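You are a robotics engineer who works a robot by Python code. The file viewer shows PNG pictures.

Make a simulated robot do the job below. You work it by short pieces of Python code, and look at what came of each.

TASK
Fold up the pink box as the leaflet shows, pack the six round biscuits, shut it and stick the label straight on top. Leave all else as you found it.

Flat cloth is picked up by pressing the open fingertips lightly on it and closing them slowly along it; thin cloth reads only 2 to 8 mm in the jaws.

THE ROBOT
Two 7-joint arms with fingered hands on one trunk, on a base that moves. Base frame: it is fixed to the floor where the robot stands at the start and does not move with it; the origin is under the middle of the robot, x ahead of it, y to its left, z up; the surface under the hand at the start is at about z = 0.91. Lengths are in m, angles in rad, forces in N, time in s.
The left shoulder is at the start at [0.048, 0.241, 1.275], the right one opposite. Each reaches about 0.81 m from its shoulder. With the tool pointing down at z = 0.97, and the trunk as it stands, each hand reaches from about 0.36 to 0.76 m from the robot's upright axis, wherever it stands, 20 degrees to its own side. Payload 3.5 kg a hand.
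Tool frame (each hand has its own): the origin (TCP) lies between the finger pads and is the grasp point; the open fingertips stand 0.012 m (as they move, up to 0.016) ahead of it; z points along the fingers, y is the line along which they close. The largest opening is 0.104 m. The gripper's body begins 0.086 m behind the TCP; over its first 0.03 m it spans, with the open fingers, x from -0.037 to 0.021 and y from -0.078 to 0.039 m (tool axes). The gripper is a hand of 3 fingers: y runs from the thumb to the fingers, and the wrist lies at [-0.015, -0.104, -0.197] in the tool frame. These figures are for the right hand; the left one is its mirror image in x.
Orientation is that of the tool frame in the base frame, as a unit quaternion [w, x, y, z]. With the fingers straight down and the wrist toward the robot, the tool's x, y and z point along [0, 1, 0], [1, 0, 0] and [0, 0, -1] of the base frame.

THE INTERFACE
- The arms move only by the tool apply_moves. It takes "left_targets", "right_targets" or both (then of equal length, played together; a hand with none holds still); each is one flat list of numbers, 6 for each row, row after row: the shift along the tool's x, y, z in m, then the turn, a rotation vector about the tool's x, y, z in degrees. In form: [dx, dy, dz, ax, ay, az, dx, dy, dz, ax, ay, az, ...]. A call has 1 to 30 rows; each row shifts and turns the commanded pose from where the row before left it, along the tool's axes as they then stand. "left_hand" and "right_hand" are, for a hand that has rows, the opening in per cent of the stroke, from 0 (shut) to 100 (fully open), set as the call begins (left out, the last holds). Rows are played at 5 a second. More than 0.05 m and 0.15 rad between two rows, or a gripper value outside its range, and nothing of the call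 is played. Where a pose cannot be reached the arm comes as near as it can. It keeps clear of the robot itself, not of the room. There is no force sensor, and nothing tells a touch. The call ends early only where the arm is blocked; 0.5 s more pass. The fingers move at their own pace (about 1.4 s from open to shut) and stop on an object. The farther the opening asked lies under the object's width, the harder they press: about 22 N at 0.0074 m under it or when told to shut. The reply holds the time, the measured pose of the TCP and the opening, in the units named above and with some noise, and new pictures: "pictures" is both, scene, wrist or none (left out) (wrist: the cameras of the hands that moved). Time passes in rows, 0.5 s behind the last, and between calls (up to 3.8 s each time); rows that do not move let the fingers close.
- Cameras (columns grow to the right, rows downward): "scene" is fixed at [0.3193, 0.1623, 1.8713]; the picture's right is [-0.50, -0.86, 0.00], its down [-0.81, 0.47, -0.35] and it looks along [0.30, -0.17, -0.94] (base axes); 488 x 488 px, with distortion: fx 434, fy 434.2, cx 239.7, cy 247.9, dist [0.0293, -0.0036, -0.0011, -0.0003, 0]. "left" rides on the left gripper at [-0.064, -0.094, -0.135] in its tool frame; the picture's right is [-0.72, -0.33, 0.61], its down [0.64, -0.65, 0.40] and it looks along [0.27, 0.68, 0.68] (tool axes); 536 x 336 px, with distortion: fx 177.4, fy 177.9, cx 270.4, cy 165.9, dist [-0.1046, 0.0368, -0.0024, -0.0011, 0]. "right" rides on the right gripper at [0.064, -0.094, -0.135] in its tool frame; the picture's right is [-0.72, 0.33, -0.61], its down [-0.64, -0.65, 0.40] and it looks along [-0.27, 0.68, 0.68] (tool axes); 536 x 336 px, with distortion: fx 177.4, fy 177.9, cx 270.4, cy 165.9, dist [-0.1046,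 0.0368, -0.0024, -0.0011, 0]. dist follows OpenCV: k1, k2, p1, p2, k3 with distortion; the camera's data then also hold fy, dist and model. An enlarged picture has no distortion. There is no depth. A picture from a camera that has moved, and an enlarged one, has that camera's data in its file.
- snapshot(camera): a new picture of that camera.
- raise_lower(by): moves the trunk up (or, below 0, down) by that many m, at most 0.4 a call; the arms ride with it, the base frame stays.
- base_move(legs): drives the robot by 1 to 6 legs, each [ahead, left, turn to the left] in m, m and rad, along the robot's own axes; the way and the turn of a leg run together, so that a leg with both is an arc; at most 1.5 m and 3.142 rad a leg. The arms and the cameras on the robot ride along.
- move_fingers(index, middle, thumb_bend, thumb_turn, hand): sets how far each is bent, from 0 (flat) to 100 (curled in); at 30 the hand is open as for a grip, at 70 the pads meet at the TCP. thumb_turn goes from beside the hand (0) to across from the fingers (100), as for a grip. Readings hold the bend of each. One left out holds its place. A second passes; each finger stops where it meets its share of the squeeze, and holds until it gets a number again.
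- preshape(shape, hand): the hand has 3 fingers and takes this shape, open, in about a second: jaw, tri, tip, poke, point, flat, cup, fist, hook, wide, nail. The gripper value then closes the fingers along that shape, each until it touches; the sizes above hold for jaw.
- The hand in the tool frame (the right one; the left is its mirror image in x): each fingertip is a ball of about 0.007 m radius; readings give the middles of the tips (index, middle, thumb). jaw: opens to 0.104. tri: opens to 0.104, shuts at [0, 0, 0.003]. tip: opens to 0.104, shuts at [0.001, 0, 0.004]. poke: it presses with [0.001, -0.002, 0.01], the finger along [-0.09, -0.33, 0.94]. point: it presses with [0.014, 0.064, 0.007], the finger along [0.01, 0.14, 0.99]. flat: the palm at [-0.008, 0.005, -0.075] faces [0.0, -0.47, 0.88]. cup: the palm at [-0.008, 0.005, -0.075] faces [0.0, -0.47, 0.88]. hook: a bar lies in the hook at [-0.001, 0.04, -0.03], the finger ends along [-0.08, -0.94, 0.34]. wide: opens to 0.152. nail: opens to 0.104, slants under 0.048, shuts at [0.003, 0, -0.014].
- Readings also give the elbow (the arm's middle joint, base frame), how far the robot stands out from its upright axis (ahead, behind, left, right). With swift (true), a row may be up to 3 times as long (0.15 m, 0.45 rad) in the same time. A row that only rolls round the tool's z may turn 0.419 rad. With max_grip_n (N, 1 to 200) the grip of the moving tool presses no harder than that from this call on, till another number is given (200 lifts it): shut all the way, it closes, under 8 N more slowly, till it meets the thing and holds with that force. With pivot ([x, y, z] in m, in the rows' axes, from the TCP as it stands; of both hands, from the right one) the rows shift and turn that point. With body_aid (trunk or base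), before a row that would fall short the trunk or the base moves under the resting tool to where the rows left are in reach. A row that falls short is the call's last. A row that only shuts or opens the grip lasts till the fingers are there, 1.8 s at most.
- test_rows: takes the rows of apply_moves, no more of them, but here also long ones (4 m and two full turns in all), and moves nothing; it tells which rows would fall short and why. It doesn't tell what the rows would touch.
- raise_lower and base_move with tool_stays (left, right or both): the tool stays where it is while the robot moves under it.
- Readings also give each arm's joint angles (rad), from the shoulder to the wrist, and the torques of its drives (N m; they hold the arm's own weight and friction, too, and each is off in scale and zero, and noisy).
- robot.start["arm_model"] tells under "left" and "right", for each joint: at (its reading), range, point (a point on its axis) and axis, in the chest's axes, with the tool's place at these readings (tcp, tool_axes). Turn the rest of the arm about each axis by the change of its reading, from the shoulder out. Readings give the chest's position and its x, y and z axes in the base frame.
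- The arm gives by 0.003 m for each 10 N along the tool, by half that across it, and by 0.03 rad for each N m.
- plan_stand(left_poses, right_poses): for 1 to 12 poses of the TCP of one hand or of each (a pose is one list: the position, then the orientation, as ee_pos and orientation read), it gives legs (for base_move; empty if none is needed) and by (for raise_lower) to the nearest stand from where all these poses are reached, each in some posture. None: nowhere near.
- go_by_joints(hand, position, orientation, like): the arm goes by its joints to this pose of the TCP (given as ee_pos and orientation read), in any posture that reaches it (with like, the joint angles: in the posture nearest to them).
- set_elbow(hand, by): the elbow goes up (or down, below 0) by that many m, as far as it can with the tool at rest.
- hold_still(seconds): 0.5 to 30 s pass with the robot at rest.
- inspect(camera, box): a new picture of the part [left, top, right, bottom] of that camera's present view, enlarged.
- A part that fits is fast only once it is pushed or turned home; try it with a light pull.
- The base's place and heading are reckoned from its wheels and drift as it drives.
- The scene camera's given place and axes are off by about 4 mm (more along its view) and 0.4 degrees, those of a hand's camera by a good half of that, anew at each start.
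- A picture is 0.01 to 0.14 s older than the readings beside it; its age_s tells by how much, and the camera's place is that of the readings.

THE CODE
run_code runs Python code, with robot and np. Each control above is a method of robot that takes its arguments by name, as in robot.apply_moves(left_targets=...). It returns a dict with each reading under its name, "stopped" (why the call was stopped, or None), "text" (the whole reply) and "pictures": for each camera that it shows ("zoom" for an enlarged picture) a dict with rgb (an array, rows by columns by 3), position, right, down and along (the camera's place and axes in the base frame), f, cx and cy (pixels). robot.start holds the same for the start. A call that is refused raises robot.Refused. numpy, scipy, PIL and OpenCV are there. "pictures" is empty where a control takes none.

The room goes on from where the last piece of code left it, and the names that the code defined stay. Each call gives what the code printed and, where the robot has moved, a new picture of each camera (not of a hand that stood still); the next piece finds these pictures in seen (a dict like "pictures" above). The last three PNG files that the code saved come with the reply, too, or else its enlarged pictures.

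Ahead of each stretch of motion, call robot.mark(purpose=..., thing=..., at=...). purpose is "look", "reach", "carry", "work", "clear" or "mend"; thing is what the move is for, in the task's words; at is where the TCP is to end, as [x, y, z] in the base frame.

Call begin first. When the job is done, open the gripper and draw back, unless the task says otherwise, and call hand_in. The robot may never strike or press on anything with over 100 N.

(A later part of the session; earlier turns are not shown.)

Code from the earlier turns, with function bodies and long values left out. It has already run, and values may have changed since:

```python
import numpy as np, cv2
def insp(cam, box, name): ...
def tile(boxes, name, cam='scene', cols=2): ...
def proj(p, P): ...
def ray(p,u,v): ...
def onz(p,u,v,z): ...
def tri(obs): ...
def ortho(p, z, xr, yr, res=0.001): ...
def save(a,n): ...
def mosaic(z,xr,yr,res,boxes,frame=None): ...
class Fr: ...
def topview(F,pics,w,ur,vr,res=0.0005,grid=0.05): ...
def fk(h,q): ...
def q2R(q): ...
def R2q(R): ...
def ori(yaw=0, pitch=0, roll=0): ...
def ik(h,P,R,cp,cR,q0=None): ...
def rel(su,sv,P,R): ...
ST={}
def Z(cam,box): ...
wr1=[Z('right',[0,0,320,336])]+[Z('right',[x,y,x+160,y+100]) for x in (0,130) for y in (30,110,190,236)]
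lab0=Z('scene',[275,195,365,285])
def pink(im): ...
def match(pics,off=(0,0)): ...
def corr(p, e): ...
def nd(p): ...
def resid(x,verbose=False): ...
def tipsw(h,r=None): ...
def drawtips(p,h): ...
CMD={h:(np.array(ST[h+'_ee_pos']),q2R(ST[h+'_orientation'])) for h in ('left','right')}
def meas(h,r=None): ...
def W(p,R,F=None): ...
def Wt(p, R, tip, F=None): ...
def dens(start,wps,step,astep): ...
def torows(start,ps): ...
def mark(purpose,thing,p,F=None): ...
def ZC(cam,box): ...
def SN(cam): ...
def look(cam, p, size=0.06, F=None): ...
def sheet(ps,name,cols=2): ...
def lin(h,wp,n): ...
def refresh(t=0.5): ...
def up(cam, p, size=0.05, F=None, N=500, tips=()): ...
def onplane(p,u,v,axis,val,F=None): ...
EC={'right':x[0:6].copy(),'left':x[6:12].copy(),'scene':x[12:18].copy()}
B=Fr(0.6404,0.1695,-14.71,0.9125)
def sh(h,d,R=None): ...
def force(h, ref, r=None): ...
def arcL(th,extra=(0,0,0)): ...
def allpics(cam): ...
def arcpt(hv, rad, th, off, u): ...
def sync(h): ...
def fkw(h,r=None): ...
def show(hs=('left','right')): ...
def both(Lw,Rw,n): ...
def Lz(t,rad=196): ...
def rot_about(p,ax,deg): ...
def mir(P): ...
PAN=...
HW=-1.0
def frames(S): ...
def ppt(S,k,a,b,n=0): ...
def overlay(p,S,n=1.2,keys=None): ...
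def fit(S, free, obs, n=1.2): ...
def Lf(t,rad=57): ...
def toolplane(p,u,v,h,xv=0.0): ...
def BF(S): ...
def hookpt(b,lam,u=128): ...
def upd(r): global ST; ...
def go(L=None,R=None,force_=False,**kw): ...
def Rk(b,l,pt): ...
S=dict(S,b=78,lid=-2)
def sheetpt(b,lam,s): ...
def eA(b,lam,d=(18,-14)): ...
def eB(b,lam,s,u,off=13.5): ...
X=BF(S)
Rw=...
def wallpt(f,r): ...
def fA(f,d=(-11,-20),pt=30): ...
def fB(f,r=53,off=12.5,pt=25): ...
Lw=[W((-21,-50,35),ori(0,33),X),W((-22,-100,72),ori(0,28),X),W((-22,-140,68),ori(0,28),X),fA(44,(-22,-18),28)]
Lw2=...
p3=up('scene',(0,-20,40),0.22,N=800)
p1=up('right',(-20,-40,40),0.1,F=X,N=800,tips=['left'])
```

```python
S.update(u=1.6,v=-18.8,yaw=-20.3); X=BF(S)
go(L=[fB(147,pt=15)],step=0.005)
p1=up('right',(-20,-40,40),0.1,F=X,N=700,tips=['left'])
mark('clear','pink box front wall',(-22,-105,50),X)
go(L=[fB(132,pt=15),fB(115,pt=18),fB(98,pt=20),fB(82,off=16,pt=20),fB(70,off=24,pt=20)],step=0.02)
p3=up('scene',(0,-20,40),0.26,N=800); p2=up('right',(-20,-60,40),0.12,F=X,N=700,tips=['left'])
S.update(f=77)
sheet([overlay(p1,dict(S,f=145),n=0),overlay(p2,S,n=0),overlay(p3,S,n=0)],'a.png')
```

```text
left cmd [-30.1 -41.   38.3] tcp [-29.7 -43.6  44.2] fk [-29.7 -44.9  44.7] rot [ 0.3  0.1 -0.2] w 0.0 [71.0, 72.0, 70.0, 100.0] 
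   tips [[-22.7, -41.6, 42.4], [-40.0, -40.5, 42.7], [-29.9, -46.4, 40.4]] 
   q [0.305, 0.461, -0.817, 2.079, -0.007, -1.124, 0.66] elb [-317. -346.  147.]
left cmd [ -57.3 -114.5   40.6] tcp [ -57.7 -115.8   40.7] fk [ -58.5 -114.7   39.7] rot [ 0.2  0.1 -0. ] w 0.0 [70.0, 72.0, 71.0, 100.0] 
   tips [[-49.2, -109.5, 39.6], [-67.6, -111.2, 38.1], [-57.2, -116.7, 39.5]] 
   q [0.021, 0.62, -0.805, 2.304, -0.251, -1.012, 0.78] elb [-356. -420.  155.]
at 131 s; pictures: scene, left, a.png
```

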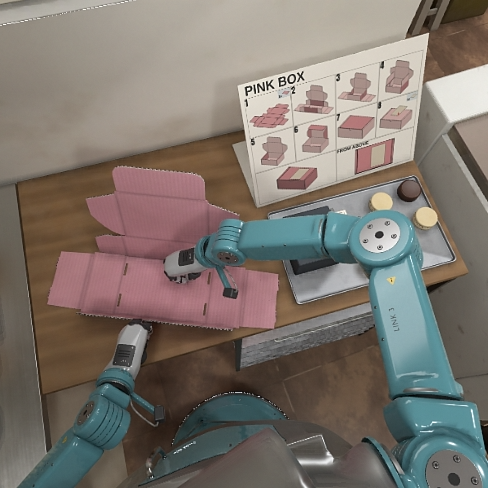

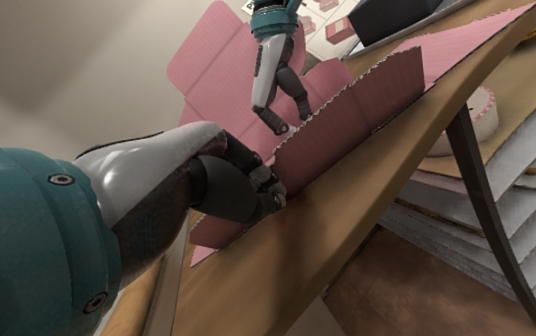

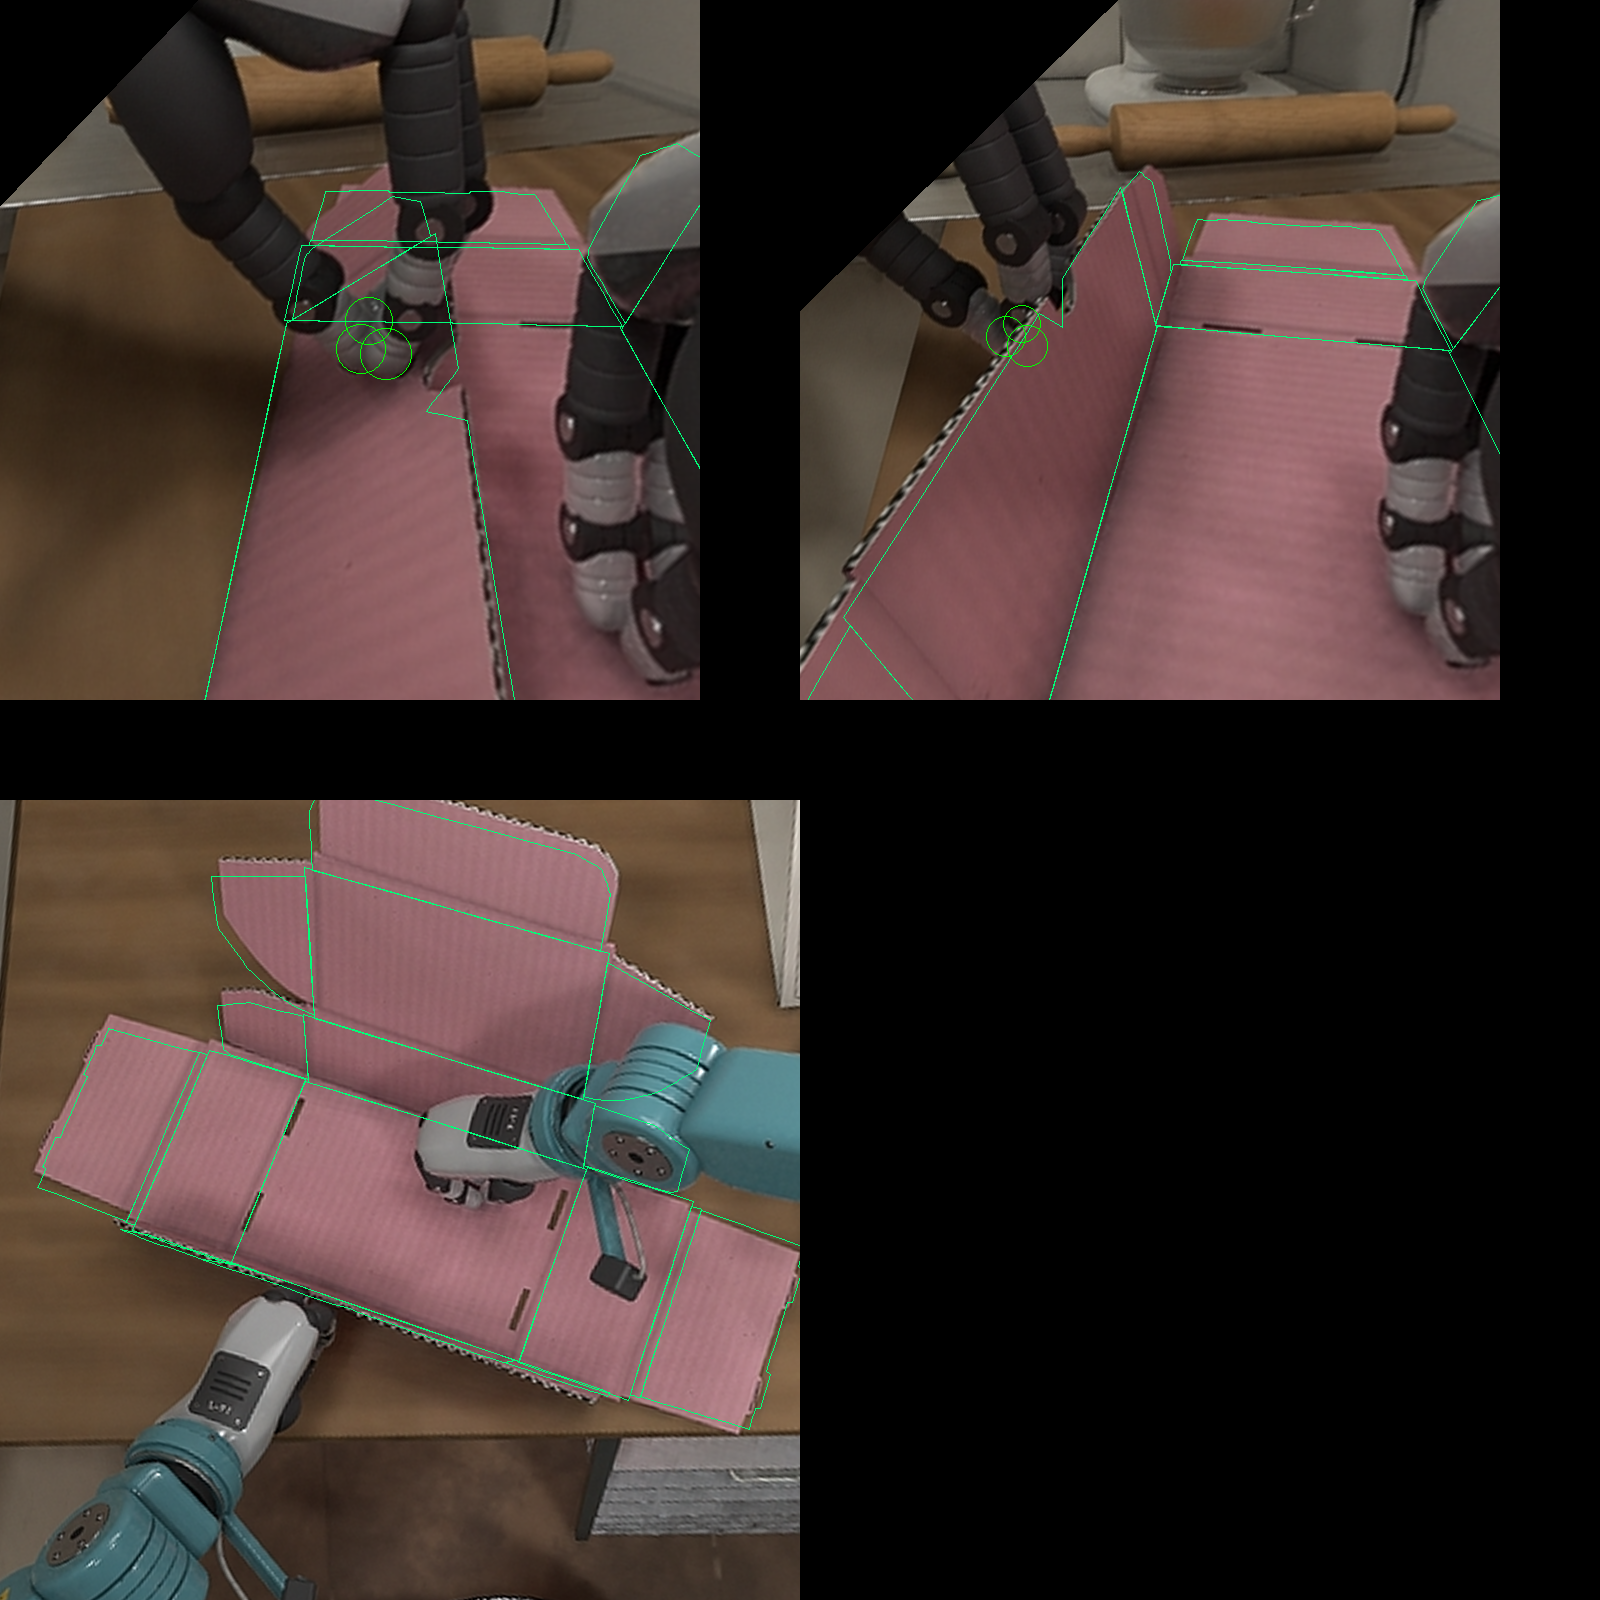

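```python
HO=1.3
def frames(S):
    M=np.eye(4); M[:3,3]=[S.get('u',0),S.get('v',0),HW+S.get('w',0)]
    M=M@rot_about((0,0,0),(0,0,1),S.get('yaw',0))@rot_about((0,69.5,0),(-1,0,0),S.get('tilt',0))@rot_about((0,0,0),(0,1,0),S.get('roll',0))
    Fm={'base':M}
    for k,(par,p,ax,_) in PAN.items():
        if par: Fm[k]=Fm[par]@rot_about(p+(HO,),ax,S.get(k,0))
    return Fm
S=fit(S,['u','v','yaw','w','f','b','lid'],[(p3,110,215,'l3',-254,63),(p3,34,369,'l3',-254,-63),(p3,738,634,'r3',254,-63),(p3,295,317,'base',-97,36.5),(p3,557,410,'base',97,36.5),(p3,520,509,'base',97,-36.5),(p3,220,62,'ll',-156,247),(p3,222,193,'bl',-165,124),(p3,314,52,'lid',-92.5,277),(p3,614,144,'lid',92.5,277),
 (p2,432,328,'base',-97,-36.5),(p2,402,213,'l3',-254,-63),(p2,594,225,'l3',-254,63),(p2,54,575,'f',100.5,-142),(p2,349,166,'fl',-140,-137.5)])
X=BF(S)
sheet([overlay(p2,S),overlay(p3,S)],'a.png')
```

```text
rms mm 1.42 {'u': -0.9, 'v': -16.3, 'b': 69.5, 'yaw': -21.8, 'f': 76.6, 'lid': 2.2, 'tuck': 0, 'lr': 0, 'w': 1.7}
at 131 s; pictures: a.png
```

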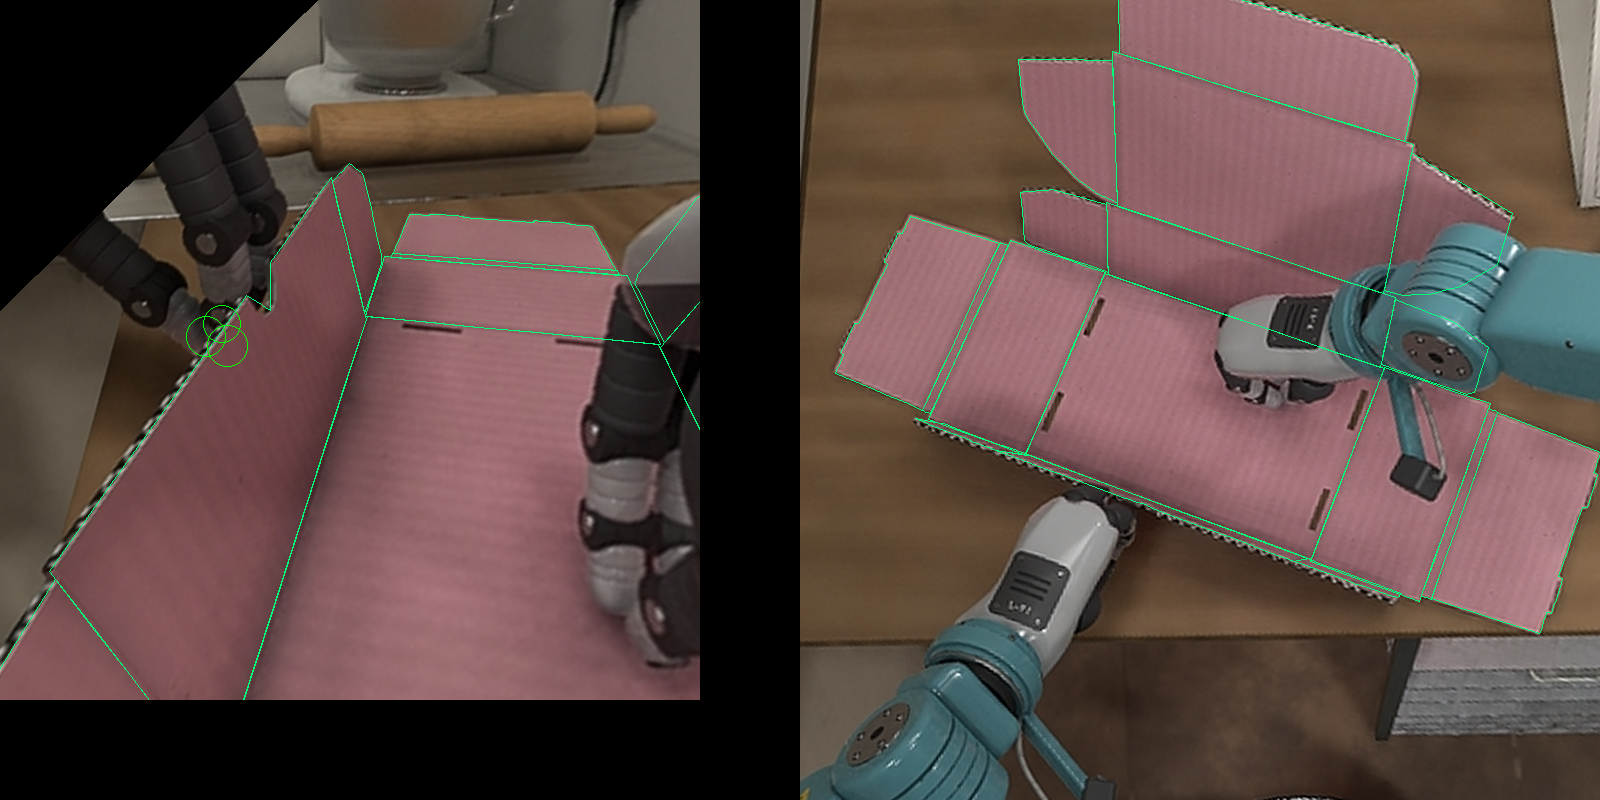

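```python
q1=corr(wr1[0],EC['right']); labs=corr(lab0,EC['scene'])
srcs=[corr(p,EC['right']) for p in wr1]
ims=[]
for hgt in (0.065,0.075,0.085):
    ims+= [topview(B,[labs],hgt,(0.26,0.48),(-0.1,0.12),res=0.0005),topview(B,srcs,hgt,(0.26,0.48),(-0.1,0.12),res=0.0005)]
sheet(ims,'a.png')
```

```text
at 131 s; pictures: a.png
```

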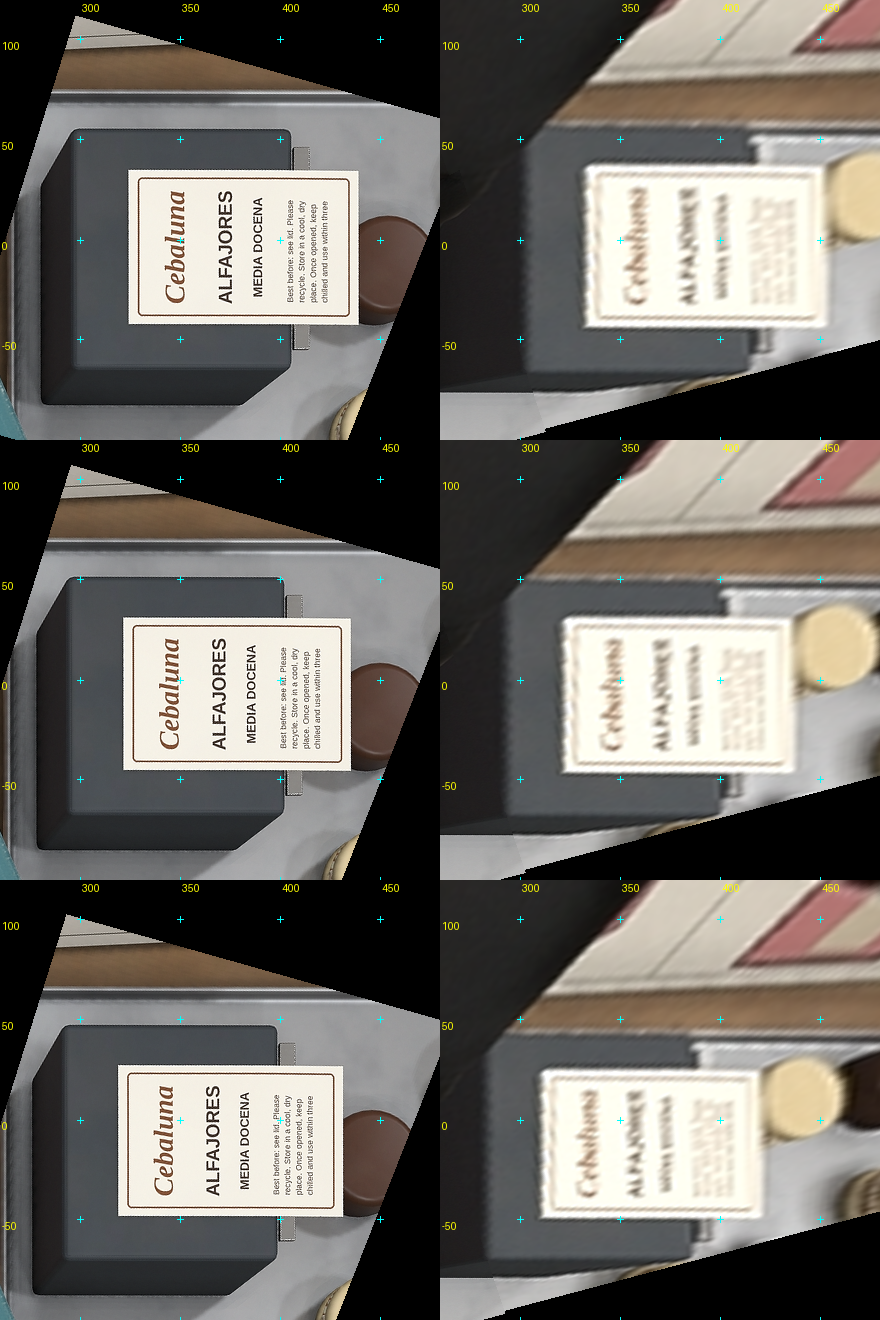

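```python
def chain(pts,rs,n=3):
    o=[]
    for i in range(len(pts)-1):
        for t in np.linspace(0,1,n,endpoint=False): o.append(list(np.array(pts[i])*(1-t)+np.array(pts[i+1])*t)+[rs[i]*(1-t)+rs[i+1]*t])
    o.append(list(pts[-1])+[rs[-1]]); return o
def handspheres(h,shape='jaw',op=0.0):
    G={}
    G['palm']=[(10,27,-85,12),(-14,27,-85,12),(-3,8,-98,24),(-8,-15,-110,24),(-10,-38,-122,26)]
    G['wrist']=[(-15,-59,-137,34),(-15,-77,-161,34),(-15,-104,-197,52)]
    G['cam']=[(72,-108,-146,20),(35,-95,-145,11)]
    def mix(a,b): return [tuple(np.array(p)*(1-op)+np.array(q)*op) for p,q in zip(a,b)]
    if shape=='jaw':
        G['index']=chain([(11,27,-85)]+mix([(9,20,-38),(7,10,-14),(6,5,4)],[(9,48,-42),(7,56,-16),(6,58,3)]),[10,9,8.5,7.5])
        G['middle']=chain([(-13,27,-85)]+mix([(-12,28,-38),(-11,17,-12),(-11,5,4)],[(-12,54,-44),(-11,60,-16),(-11,59,4)]),[10,9,8.5,7.5])
        G['thumb']=chain([(3,-28,-92)]+mix([(2,-28,-48),(1,-15,-17),(0,-6,4)],[(2,-46,-52),(1,-55,-20),(0,-59,2)]),[15,12,9,7.5])
    else:
        G['index']=chain([(11,27,-85),(6,50,-46),(3,42,-22),(1,25,-14)],[10,9,8.5,7.5])
        G['middle']=chain([(-13,27,-85),(-11,27,-36),(-10,3,-29),(-9,-4,-47)],[10,9,8.5,7.5])
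        G['thumb']=chain([(3,-28,-92),(2,-48,-55),(1,-49,-21),(1,-26,-14)],[15,12,9,7.5])
    G={k:np.array(v,float) for k,v in G.items()}
    if h=='left':
        for v in G.values(): v[:,0]*=-1
    return G
def place(G,pose):
    p,R=pose[:2]; return {k:np.c_[B.b((v[:,:3]/1000)@R.T+p)*1000,v[:,3]] for k,v in G.items()}
def paneld(S,k,C,Fm=None):
    Fm=Fm or frames(S); L=(np.c_[C[:,:3],np.ones(len(C))]@np.linalg.inv(Fm[k]).T)[:,:3]
    poly=np.array(PAN[k][3],np.float32)
    d2=np.array([max(0,-cv2.pointPolygonTest(poly,(float(a),float(b)),True)) for a,b in L[:,:2]])
    return np.hypot(d2,np.maximum(np.abs(L[:,2])-1.3,0))-C[:,3]
def boxd(C,lo,hi): return np.linalg.norm(np.maximum(0,np.maximum(np.array(lo)-C[:,:3],C[:,:3]-np.array(hi))),axis=1)-C[:,3]
def leafd(C):
    P=np.array([(258+ (676-258)*a-0*b,122+19*a+b*0.33,b) for a in np.linspace(0,1,43) for b in np.linspace(0,300,31)])
    return np.min(np.linalg.norm(C[:,None,:3]-P[None],axis=2),1)-C[:,3]
def clear(h,pose,S,shape='jaw',op=0.,other=None,thr=6,skip=()):
    H=place(handspheres(h,shape,op),pose); out=[]; Fm=frames(S)
    for g,C in H.items():
        ds={k:paneld(S,k,C,Fm).min() for k in PAN if k not in skip}
        ds['table']=boxd(C,(-800,-168,-40),(680,350,-2)).min(); ds['disp']=min(boxd(C,(293,-68,0),(402,51,77)).min(),boxd(C,(400,-55,74),(436,41,78)).min())
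        ds['tray']=boxd(C,(277,-133,0),(667,102,14)).min(); ds['leaflet']=leafd(C).min()
        if other is not None:
            for g2,C2 in other.items(): ds['o_'+g2]=np.min(np.linalg.norm(C[:,None,:3]-C2[None,:,:3],axis=2)-C[:,None,3]-C2[None,:,3])
        out+=['%s-%s %.0f'%(g,k,d) for k,d in ds.items() if d<thr]
    return out
def touch(h,R,S,k,a,b,shape='jaw',op=0.,side=-1,tipp=(0,0,4),gap=0.,parts=('index','middle','thumb','palm')):
    # pose with the tool point over panel point (a,b), moved out along the panel normal till the hand just touches the panel
    Fm=frames(S); P=(Fm[k]@np.array([a,b,0,1.]))[:3]; n=Fm[k][:3,2]*side; G={g:v for g,v in handspheres(h,shape,op).items() if g in parts}
    for d in np.arange(60,0,-0.5):
        pose=Wt(P+n*d,R,tipp); C=np.concatenate(list(place(G,pose).values()))
        if paneld(S,k,C,Fm).min()<=gap: break
    return pose
def oriS(S,yaw=0,pitch=0,roll=0): return ori(yaw+S['yaw'],pitch,roll)
LP=W((-30,-72.5,50),ori(0,8),X); OL=place(handspheres('left','jaw',0.02),LP)
S0r=dict(S,f=88)
RE=oriS(S,90,24)
print('front right ear')
for a,fw in [(0,0),(25,2),(50,2),(75,0),(100,0),(125,-2),(145,-3),(160,-3)]:
    s=dict(S0r,fr=a); pose=touch('right',RE,s,'fr',149,-104); print(a,np.round(X.b(pose[0])*1000),clear('right',pose,s,other=OL))
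print('back right ear')
for a,bb in [(0,71),(20,78),(45,78),(70,75),(95,70),(120,65),(140,62),(158,60)]:
    s=dict(S0r,br=a,fr=85,b=bb); pose=touch('right',RE,s,'br',149,104); print(a,np.round(X.b(pose[0])*1000),clear('right',pose,s,other=OL))
```

```text
front right ear
0 [151. -94.  39.] ['middle-fr -0']
25 [157. -74.  40.] ['middle-fr -0']
50 [153. -50.  41.] ['middle-fr -0']
75 [137. -30.  42.] ['middle-fr -0']
100 [111. -20.  42.] ['index-fr 2', 'middle-fr -0']
125 [ 88. -21.  42.] ['index-fr -0', 'middle-fr 5']
145 [ 72. -29.  42.] ['index-fr -0']
160 [ 63. -37.  41.] ['index-fr -0']
back right ear
0 [151. 110.  28.] ['palm-lr 1', 'index-br -0', 'index-lr 4', 'middle-lr 5']
20 [156.  83.  38.] ['palm-lr -1', 'index-br -0', 'middle-lr 1']
45 [151.  58.  43.] ['index-br -0']
70 [136.  40.  49.] ['index-br 1', 'middle-br -0']
95 [118.  34.  55.] ['middle-br -0']
120 [95. 37. 59.] ['middle-br -0']
140 [77. 45. 58.] ['middle-br -0']
158 [64. 56. 54.] ['middle-br -0']
at 131 s; pictures: none, as the robot has not moved
```

```python
mark('reach','pink box front wall',(-30,-73,50),X)
RLp=ori(0,8)
go(L=[W((-26,-116,72),ori(0,16),X)+(0.02,),W((-30,-98,100),ori(0,10),X)+(0.018,),W((-30,-84,92),RLp,X)+(0.012,)],lh=42)
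print(ST['left_fingertips'])
go(L=[W((-30,-80,51),RLp,X)+(0.015,)])
p2=up('right',(-30,-75,60),0.07,F=X,N=700,tips=['left']); sheet([overlay(p2,S)],'a.png',cols=1)
```

```text
left cmd [-59.9 -83.2  92. ] tcp [-60.8 -84.5  92.3] fk [-59.9 -82.6  92.2] rot [ 0.  -0.3 -0. ] w 0.0441 [53.0, 53.0, 52.0, 100.0] 
   tips [[-45.1, -60.4, 92.1], [-60.7, -54.0, 92.6], [-71.2, -111.9, 85.0]] 
   q [0.363, 0.567, -0.763, 2.321, 0.22, -1.412, 0.641] elb [-345. -333.  164.]
[[-0.0057, 0.0279, 0.0042], [0.0112, 0.0282, 0.0037], [-0.0005, -0.03, 0.0031]]
left cmd [-58.5 -79.4  51. ] tcp [-57.  -81.   51.5] fk [-57.9 -78.9  51.5] rot [ 0.1 -0.3 -0. ] w 0.0441 [53.0, 53.0, 52.0, 100.0] 
   tips [[-41.2, -57.0, 51.4], [-56.8, -50.5, 51.8], [-67.4, -108.4, 44.2]] 
   q [0.298, 0.565, -0.792, 2.22, 0.147, -1.269, 0.637] elb [-343. -349.  159.]
at 134 s; pictures: scene, left, a.png
```

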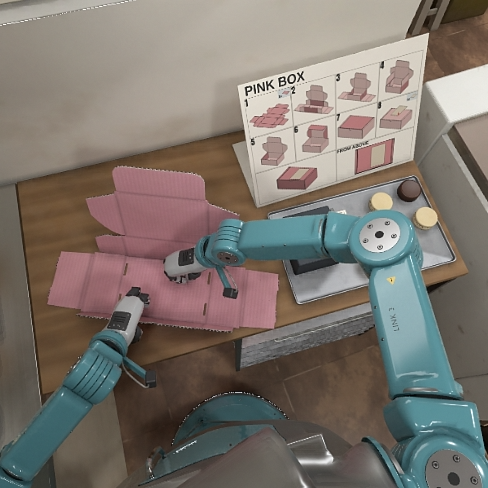

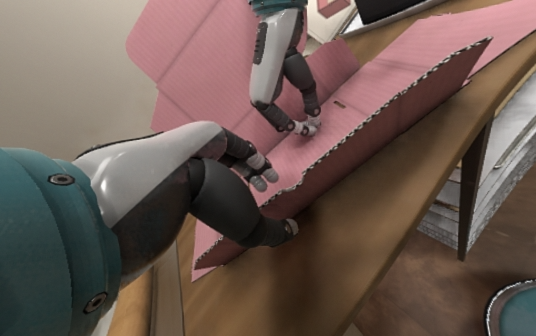

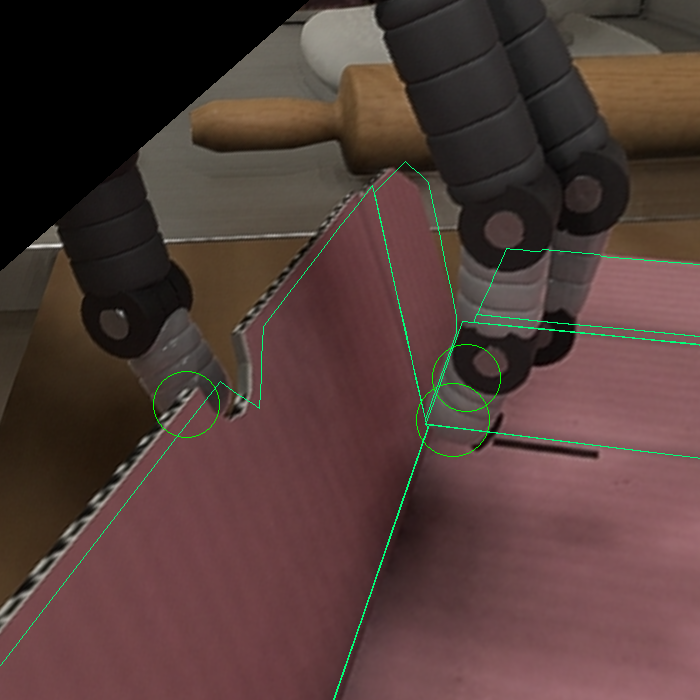

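```python
RLp=ori(0,4)
go(L=[W((-30,-78,51),ori(0,6),X),W((-30,-76,51),ori(0,5),X),W((-30,-74,51),RLp,X),W((-30,-73,51),RLp,X)]+[W((-30,-73,51),RLp,X)]*4,lh=0)
print(ST['left_fingertips'])
S.update(f=87)
p2=up('right',(-30,-75,60),0.07,F=X,N=700,tips=['left']); sheet([overlay(p2,S)],'a.png',cols=1)
```

```text
left cmd [-55.9 -72.9  51. ] tcp [-54.8 -72.6  51.4] fk [-56.4 -72.1  51.4] rot [-0.1 -0.   0. ] w 0.0042 [71.0, 71.0, 63.0, 100.0] 
   tips [[-48.6, -74.3, 48.3], [-64.2, -65.2, 47.9], [-60.1, -86.6, 48.6]] 
   q [0.367, 0.527, -0.792, 2.171, 0.227, -1.354, 0.609] elb [-334. -333.  163.]
[[-0.0064, 0.0005, 0.0031], [0.0115, 0.0031, 0.0037], [-0.0002, -0.0152, 0.0018]]
at 136 s; pictures: scene, left, a.png
```

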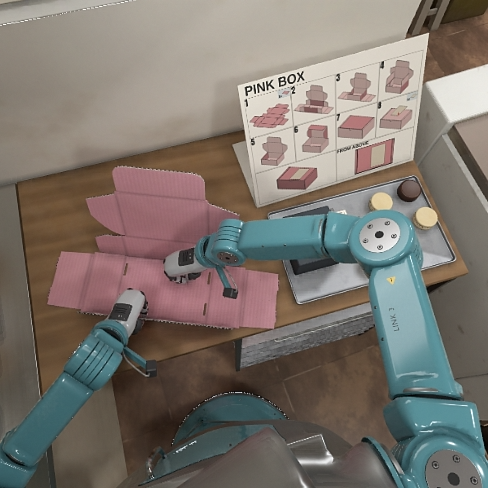

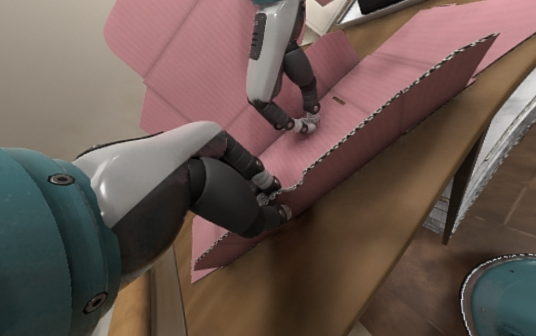

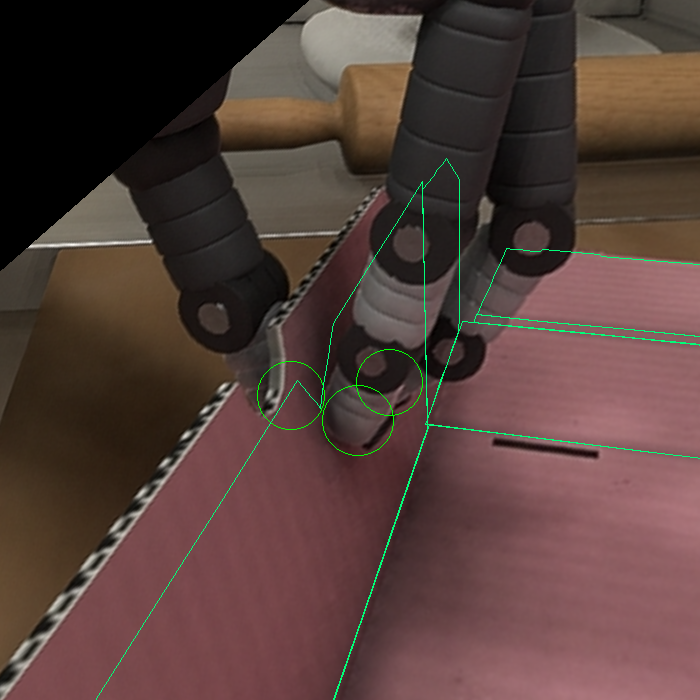

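```python
go(L=[W((-30,-67,51),RLp,X)+(0.003,),W((-30,-67,47.5),RLp,X)+(0.002,)]); print(ST['left_fingertips'])
LP=CMD['left']; OL=place(handspheres('left','jaw',0.02),LP)
S.update(f=87,b=70,lid=1)
mark('reach','pink box back right ear',(152,122,32),X)
RE=oriS(S,90,26); REb=ori(90,26)
Rw=[W((52,26,35),ori(90,3),X)+(0.02,),W((120,25,55),ori(90,16),X),W((186,45,48),REb,X),W((190,90,40),REb,X),W((186,118,36),REb,X),W((153,124,32),REb,X)]
for w_ in dens(CMD['right'],Rw,0.02,0.2): 
    c=clear('right',w_,S,other=OL)
    if c: print(np.round(X.b(w_[0])*1000),c)
go(R=Rw,test=True)
```

```text
left cmd [-53.6 -67.4  47.5] tcp [-54.  -66.5  52.1] fk [-52.6 -67.5  52.4] rot [ 0.2 -0.1  0.2] w 0.0001 [71.0, 72.0, 64.0, 100.0] 
   tips [[-48.8, -70.5, 49.2], [-63.1, -63.7, 49.2], [-59.1, -78.6, 49.0]] 
   q [0.382, 0.511, -0.792, 2.147, 0.23, -1.349, 0.602] elb [-330. -327.  159.]
[[-0.0063, -0.002, 0.0028], [0.0095, -0.001, 0.0028], [0.0003, -0.0133, 0.0021]]
[153. 124.  32.] ['palm-lr -0', 'index-lr 2']
10 rows: every row is in reach
right fingertips at the last pose, as now bent (base frame): [[0.631, -0.015, 0.944], [0.645, -0.027, 0.942], [0.632, -0.028, 0.939]]
at 137 s; pictures: scene, left
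```

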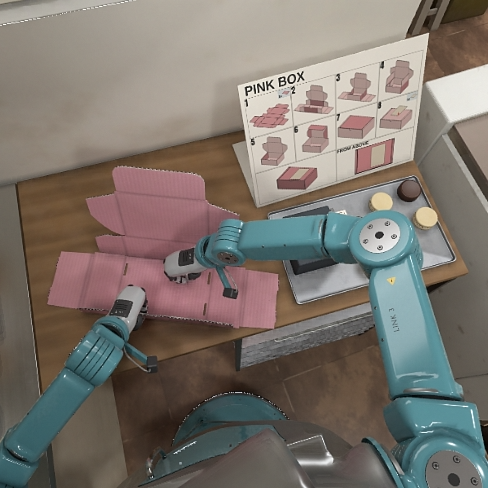

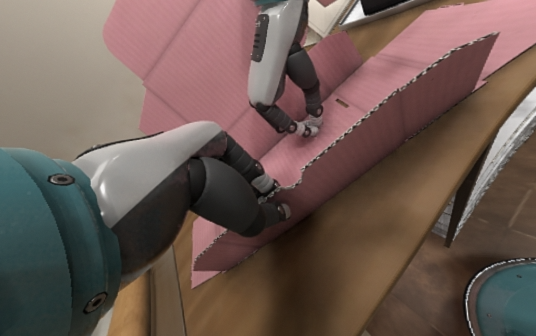

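```python
REb=ori(90,28)
Rw=[W((52,26,35),ori(90,3),X)+(0.02,),W((120,25,55),ori(90,16),X),W((186,45,48),REb,X),W((190,90,40),REb,X),W((186,116,36),REb,X),W((155,118,32),REb,X)+(0.02,)]
go(R=Rw)
p3=up('scene',(30,0,40),0.22,N=800); p2=up('right',(120,70,40),0.1,F=X,N=700,tips=['right'])
sheet([overlay(p2,S),overlay(p3,S)],'a.png')
```

```text
right cmd [186.8  35.7  32. ] tcp [186.2  34.8  31.4] fk [187.7  36.   31.3] rot [-0.1 -0.1  0.4] w 0.0 [71.0, 71.0, 70.0, 100.0] 
   tips [[178.9, 31.1, 31.6], [185.6, 48.1, 29.1], [190.0, 34.0, 25.6]] 
   q [0.845, 0.74, -1.166, 1.279, 2.314, -0.67, -1.501] elb [ 465. -257.  253.]
at 140 s; pictures: scene, right, a.png
```

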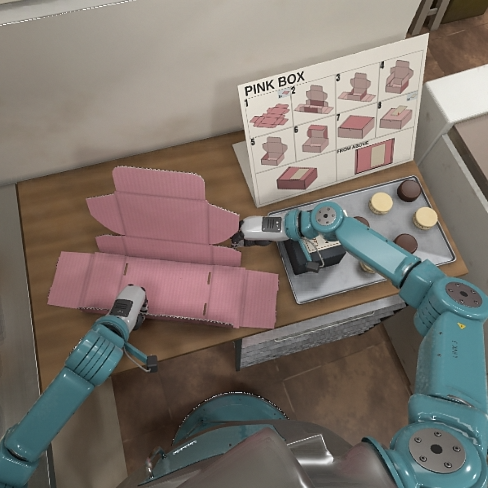

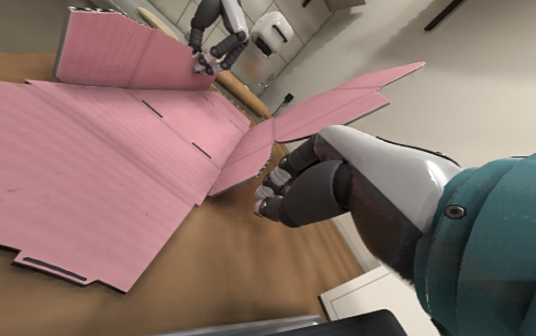

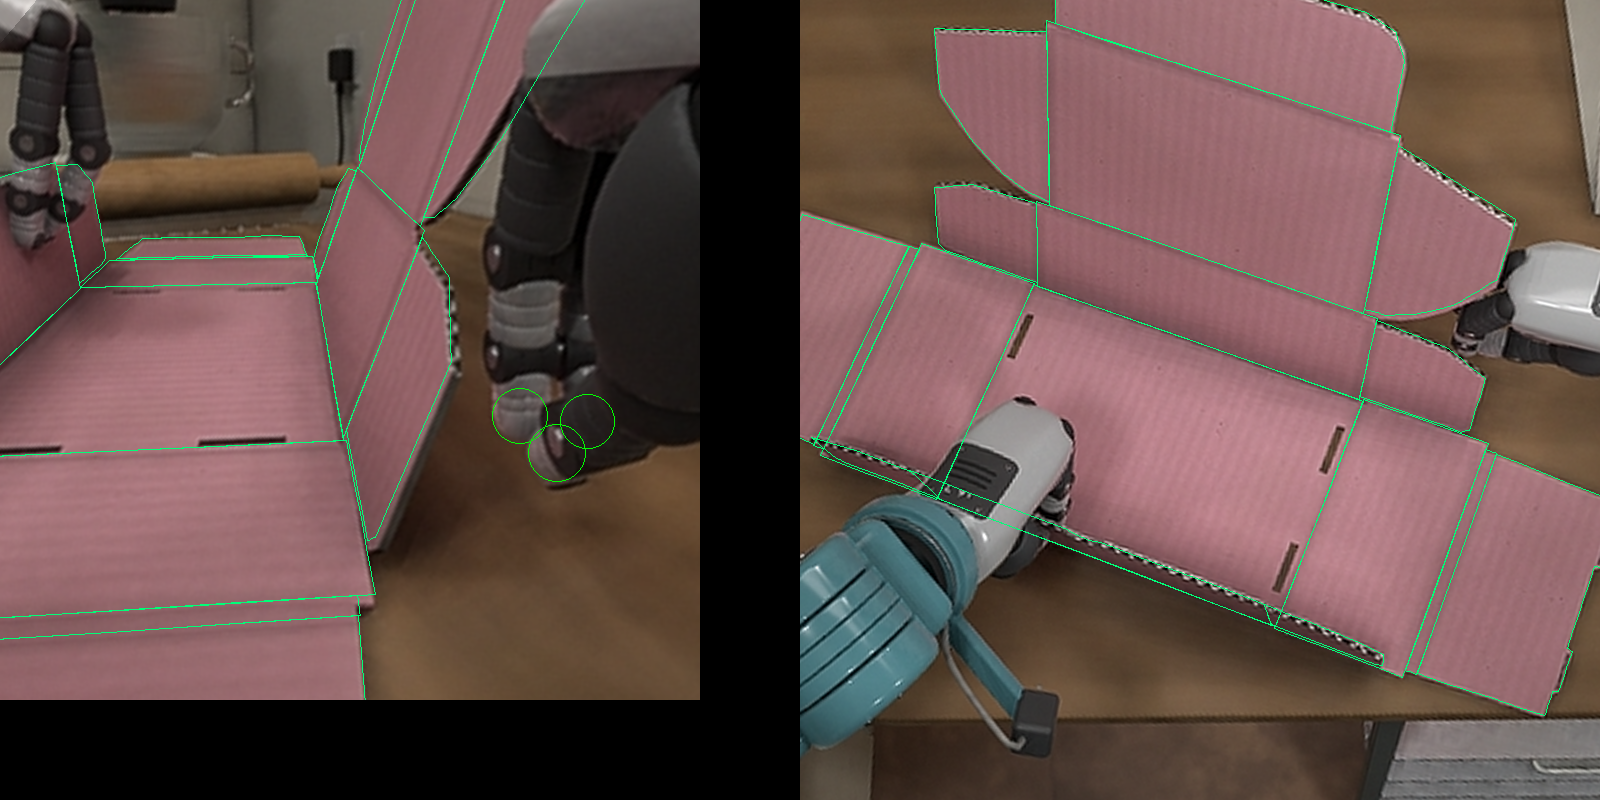

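```python
mark('work','pink box back right ear',(62,52,38),X)
RE=oriS(S,90,28)
seq=[(0,74,152,104),(20,79,151,104),(45,78,149,102),(70,75,148,98),(95,70,147,94),(120,67,147,91),(140,65,147,90),(160,63,147,90)]
Rw=[]
for a,bb,aa,hh in seq:
    s=dict(S,br=a,b=bb); pose=touch('right',RE,s,'br',aa,hh,parts=('index','middle','thumb')); Rw.append(pose); print(a,np.round(X.b(pose[0])*1000),clear('right',pose,s,other=OL))
go(R=Rw,step=0.022)
p3=up('scene',(30,0,40),0.18,N=800); p2=up('right',(70,50,40),0.09,F=X,N=800)
s=dict(S,br=160,b=63)
sheet([overlay(p2,s,n=0),overlay(p3,s,n=0)],'a.png')
```

```text
0 [154. 104.  31.] ['index-br -0']
20 [158.  80.  39.] ['index-br -0']
45 [151.  57.  41.] ['index-br -0']
70 [134.  39.  43.] ['index-br -0', 'middle-br -0']
95 [117.  33.  45.] ['index-br 5', 'middle-br -0']
120 [95. 32. 45.] ['middle-br -0']
140 [79. 37. 43.] ['middle-br -0']
160 [65. 48. 39.] ['middle-br -0']
right cmd [77.7  4.  39.5] tcp [79.2  4.  37.5] fk [78.7  4.5 37.5] rot [-0.1 -0.3  0.4] w 0.001 [70.0, 71.0, 70.0, 100.0] 
   tips [[69.1, 1.9, 39.0], [78.6, 17.4, 35.2], [83.4, 2.3, 32.6]] 
   q [0.974, 0.656, -1.449, 1.51, 2.131, -0.316, -1.175] elb [ 445. -232.  260.]
at 143 s; pictures: scene, right, left, a.png
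```

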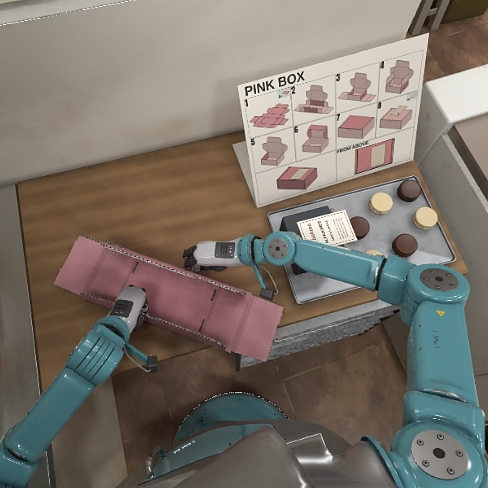

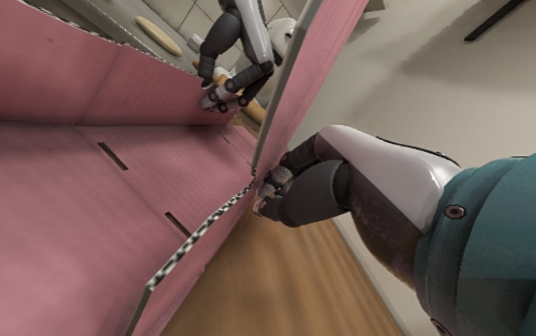

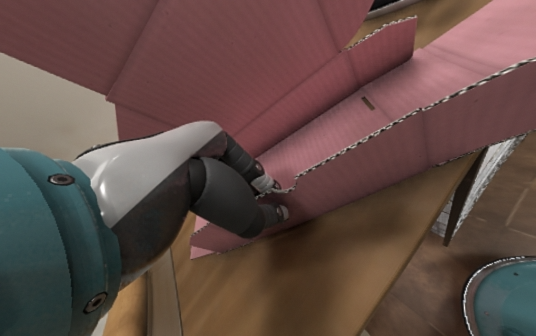

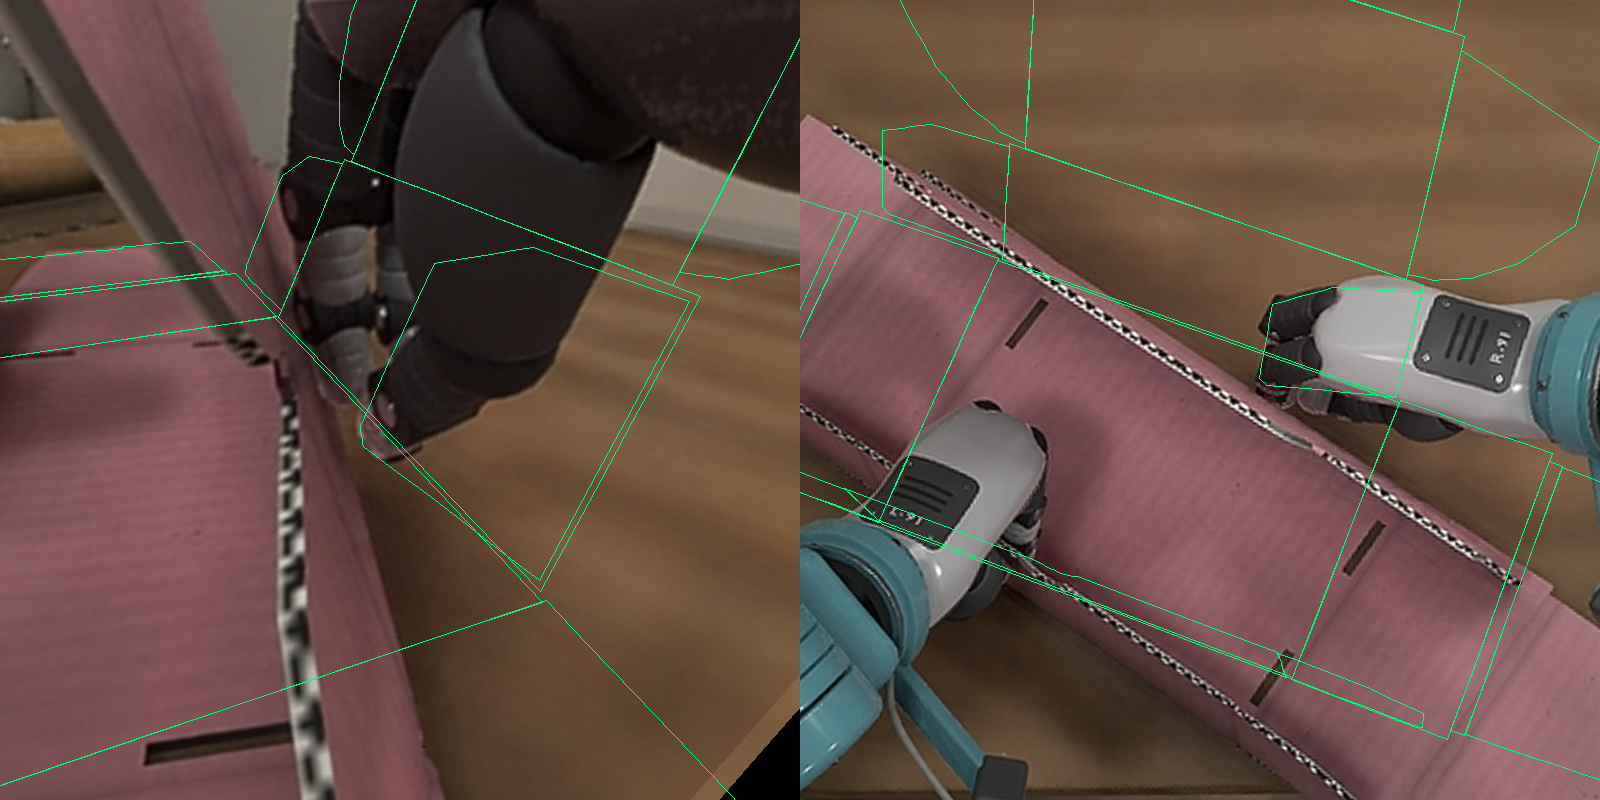

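```python
p4=up('scene',(0,-40,20),0.28,N=1000); save(p4['rgb'],'a.png')
S=fit(dict(S,yaw=-36,b=100),['u','v','yaw'],[(p3,1026-800,323,'base',-97,36.5),(p3,1364-800,548,'base',97,36.5),(p3,1272-800,676,'base',97,-36.5)])
X=BF(S); save(overlay(p4,S),'a.png'); print(X.b(CMD['right'][0])*1000,X.b(CMD['left'][0])*1000)
```

```text
rms mm 0.29 {'u': 2.1, 'v': -32.8, 'b': 100, 'yaw': -35.6, 'f': 87, 'lid': 1, 'tuck': 0, 'lr': 0, 'w': 1.7}
[40.057  73.9539 39.4646] [-25.1966 -60.5522  47.5   ]
at 143 s; pictures: a.png
```

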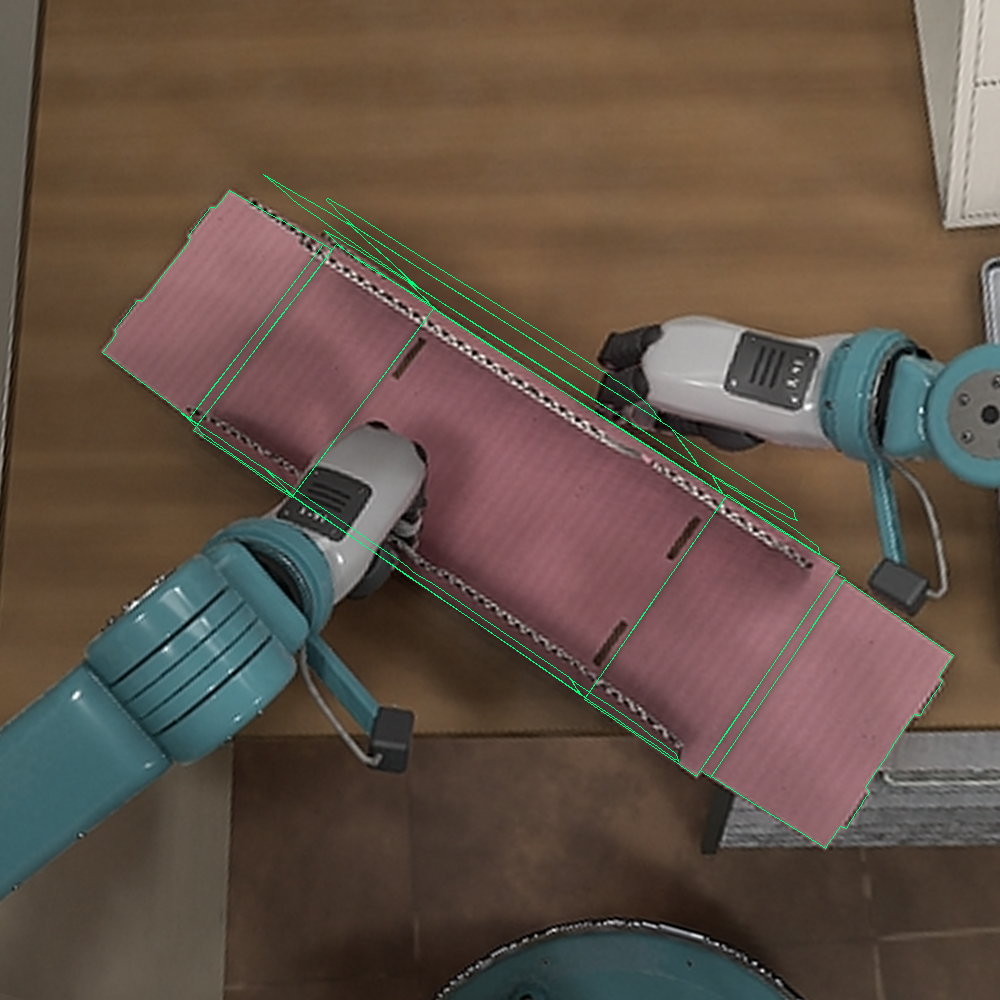

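```python
mark('mend','pink box back right ear',(156,118,32),X)
REb=ori(90,28)
go(R=[W((62,104,36),ori(100,28),X)+(0.02,),W((112,126,33),ori(94,28),X)+(0.03,),W((157,120,32),REb,X)+(0.03,)])
mark('mend','pink box base panel',(-15,0,8),X)
pL=X.b(CMD['left'][0])*1000
RLh=ori(5,0)
go(L=[W(pL+[0,-6,4],ori(13,4),X)+(0.004,),W(pL+[0,-14,8],ori(13,4),X)+(0.005,),W((-24,-72,92),ori(10,2),X)+(0.02,),W((-18,-20,88),RLh,X)+(0.03,),W((-15,2,50),RLh,X)+(0.025,),W((-15,2,20),RLh,X)+(0.02,),W((-15,2,2),RLh,X)+(0.005,)],lh=45)
print(ST['left_fingertips'])
S.update(b=72,f=76,lid=0)
p3=up('scene',(20,-20,40),0.24,N=800); p2=up('right',(70,30,40),0.12,F=X,N=800)
sheet([overlay(p2,S),overlay(p3,S)],'a.png')
```

```text
right cmd [199.6 -26.6  32. ] tcp [200.2 -25.   31.4] fk [199.9 -26.8  30.7] rot [ 0.1 -0.3  0.4] w 0.0 [71.0, 71.0, 70.0, 100.0] 
   tips [[191.1, -25.8, 31.6], [202.9, -11.9, 29.2], [203.9, -27.7, 26.5]] 
   q [0.735, 1.002, -1.29, 1.752, 2.185, -0.168, -1.243] elb [ 520. -316.  272.]
left cmd [ -8.9 -22.4   2. ] tcp [ -7.4 -20.7  12.4] fk [ -6.9 -20.6  13. ] rot [ 0.  -0.3 -0. ] w 0.0471 [53.0, 53.0, 50.0, 100.0] 
   tips [[11.7, 1.4, 8.0], [-1.5, 11.7, 8.1], [-23.8, -46.8, 9.7]] 
   q [0.545, 0.36, -0.874, 1.778, 0.368, -1.206, 0.41] elb [-286. -281.  166.]
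[[-0.0052, 0.0287, 0.0045], [0.0114, 0.0308, 0.0044], [0.0008, -0.0309, 0.0026]]
at 148 s; pictures: scene, right, left, a.png
```

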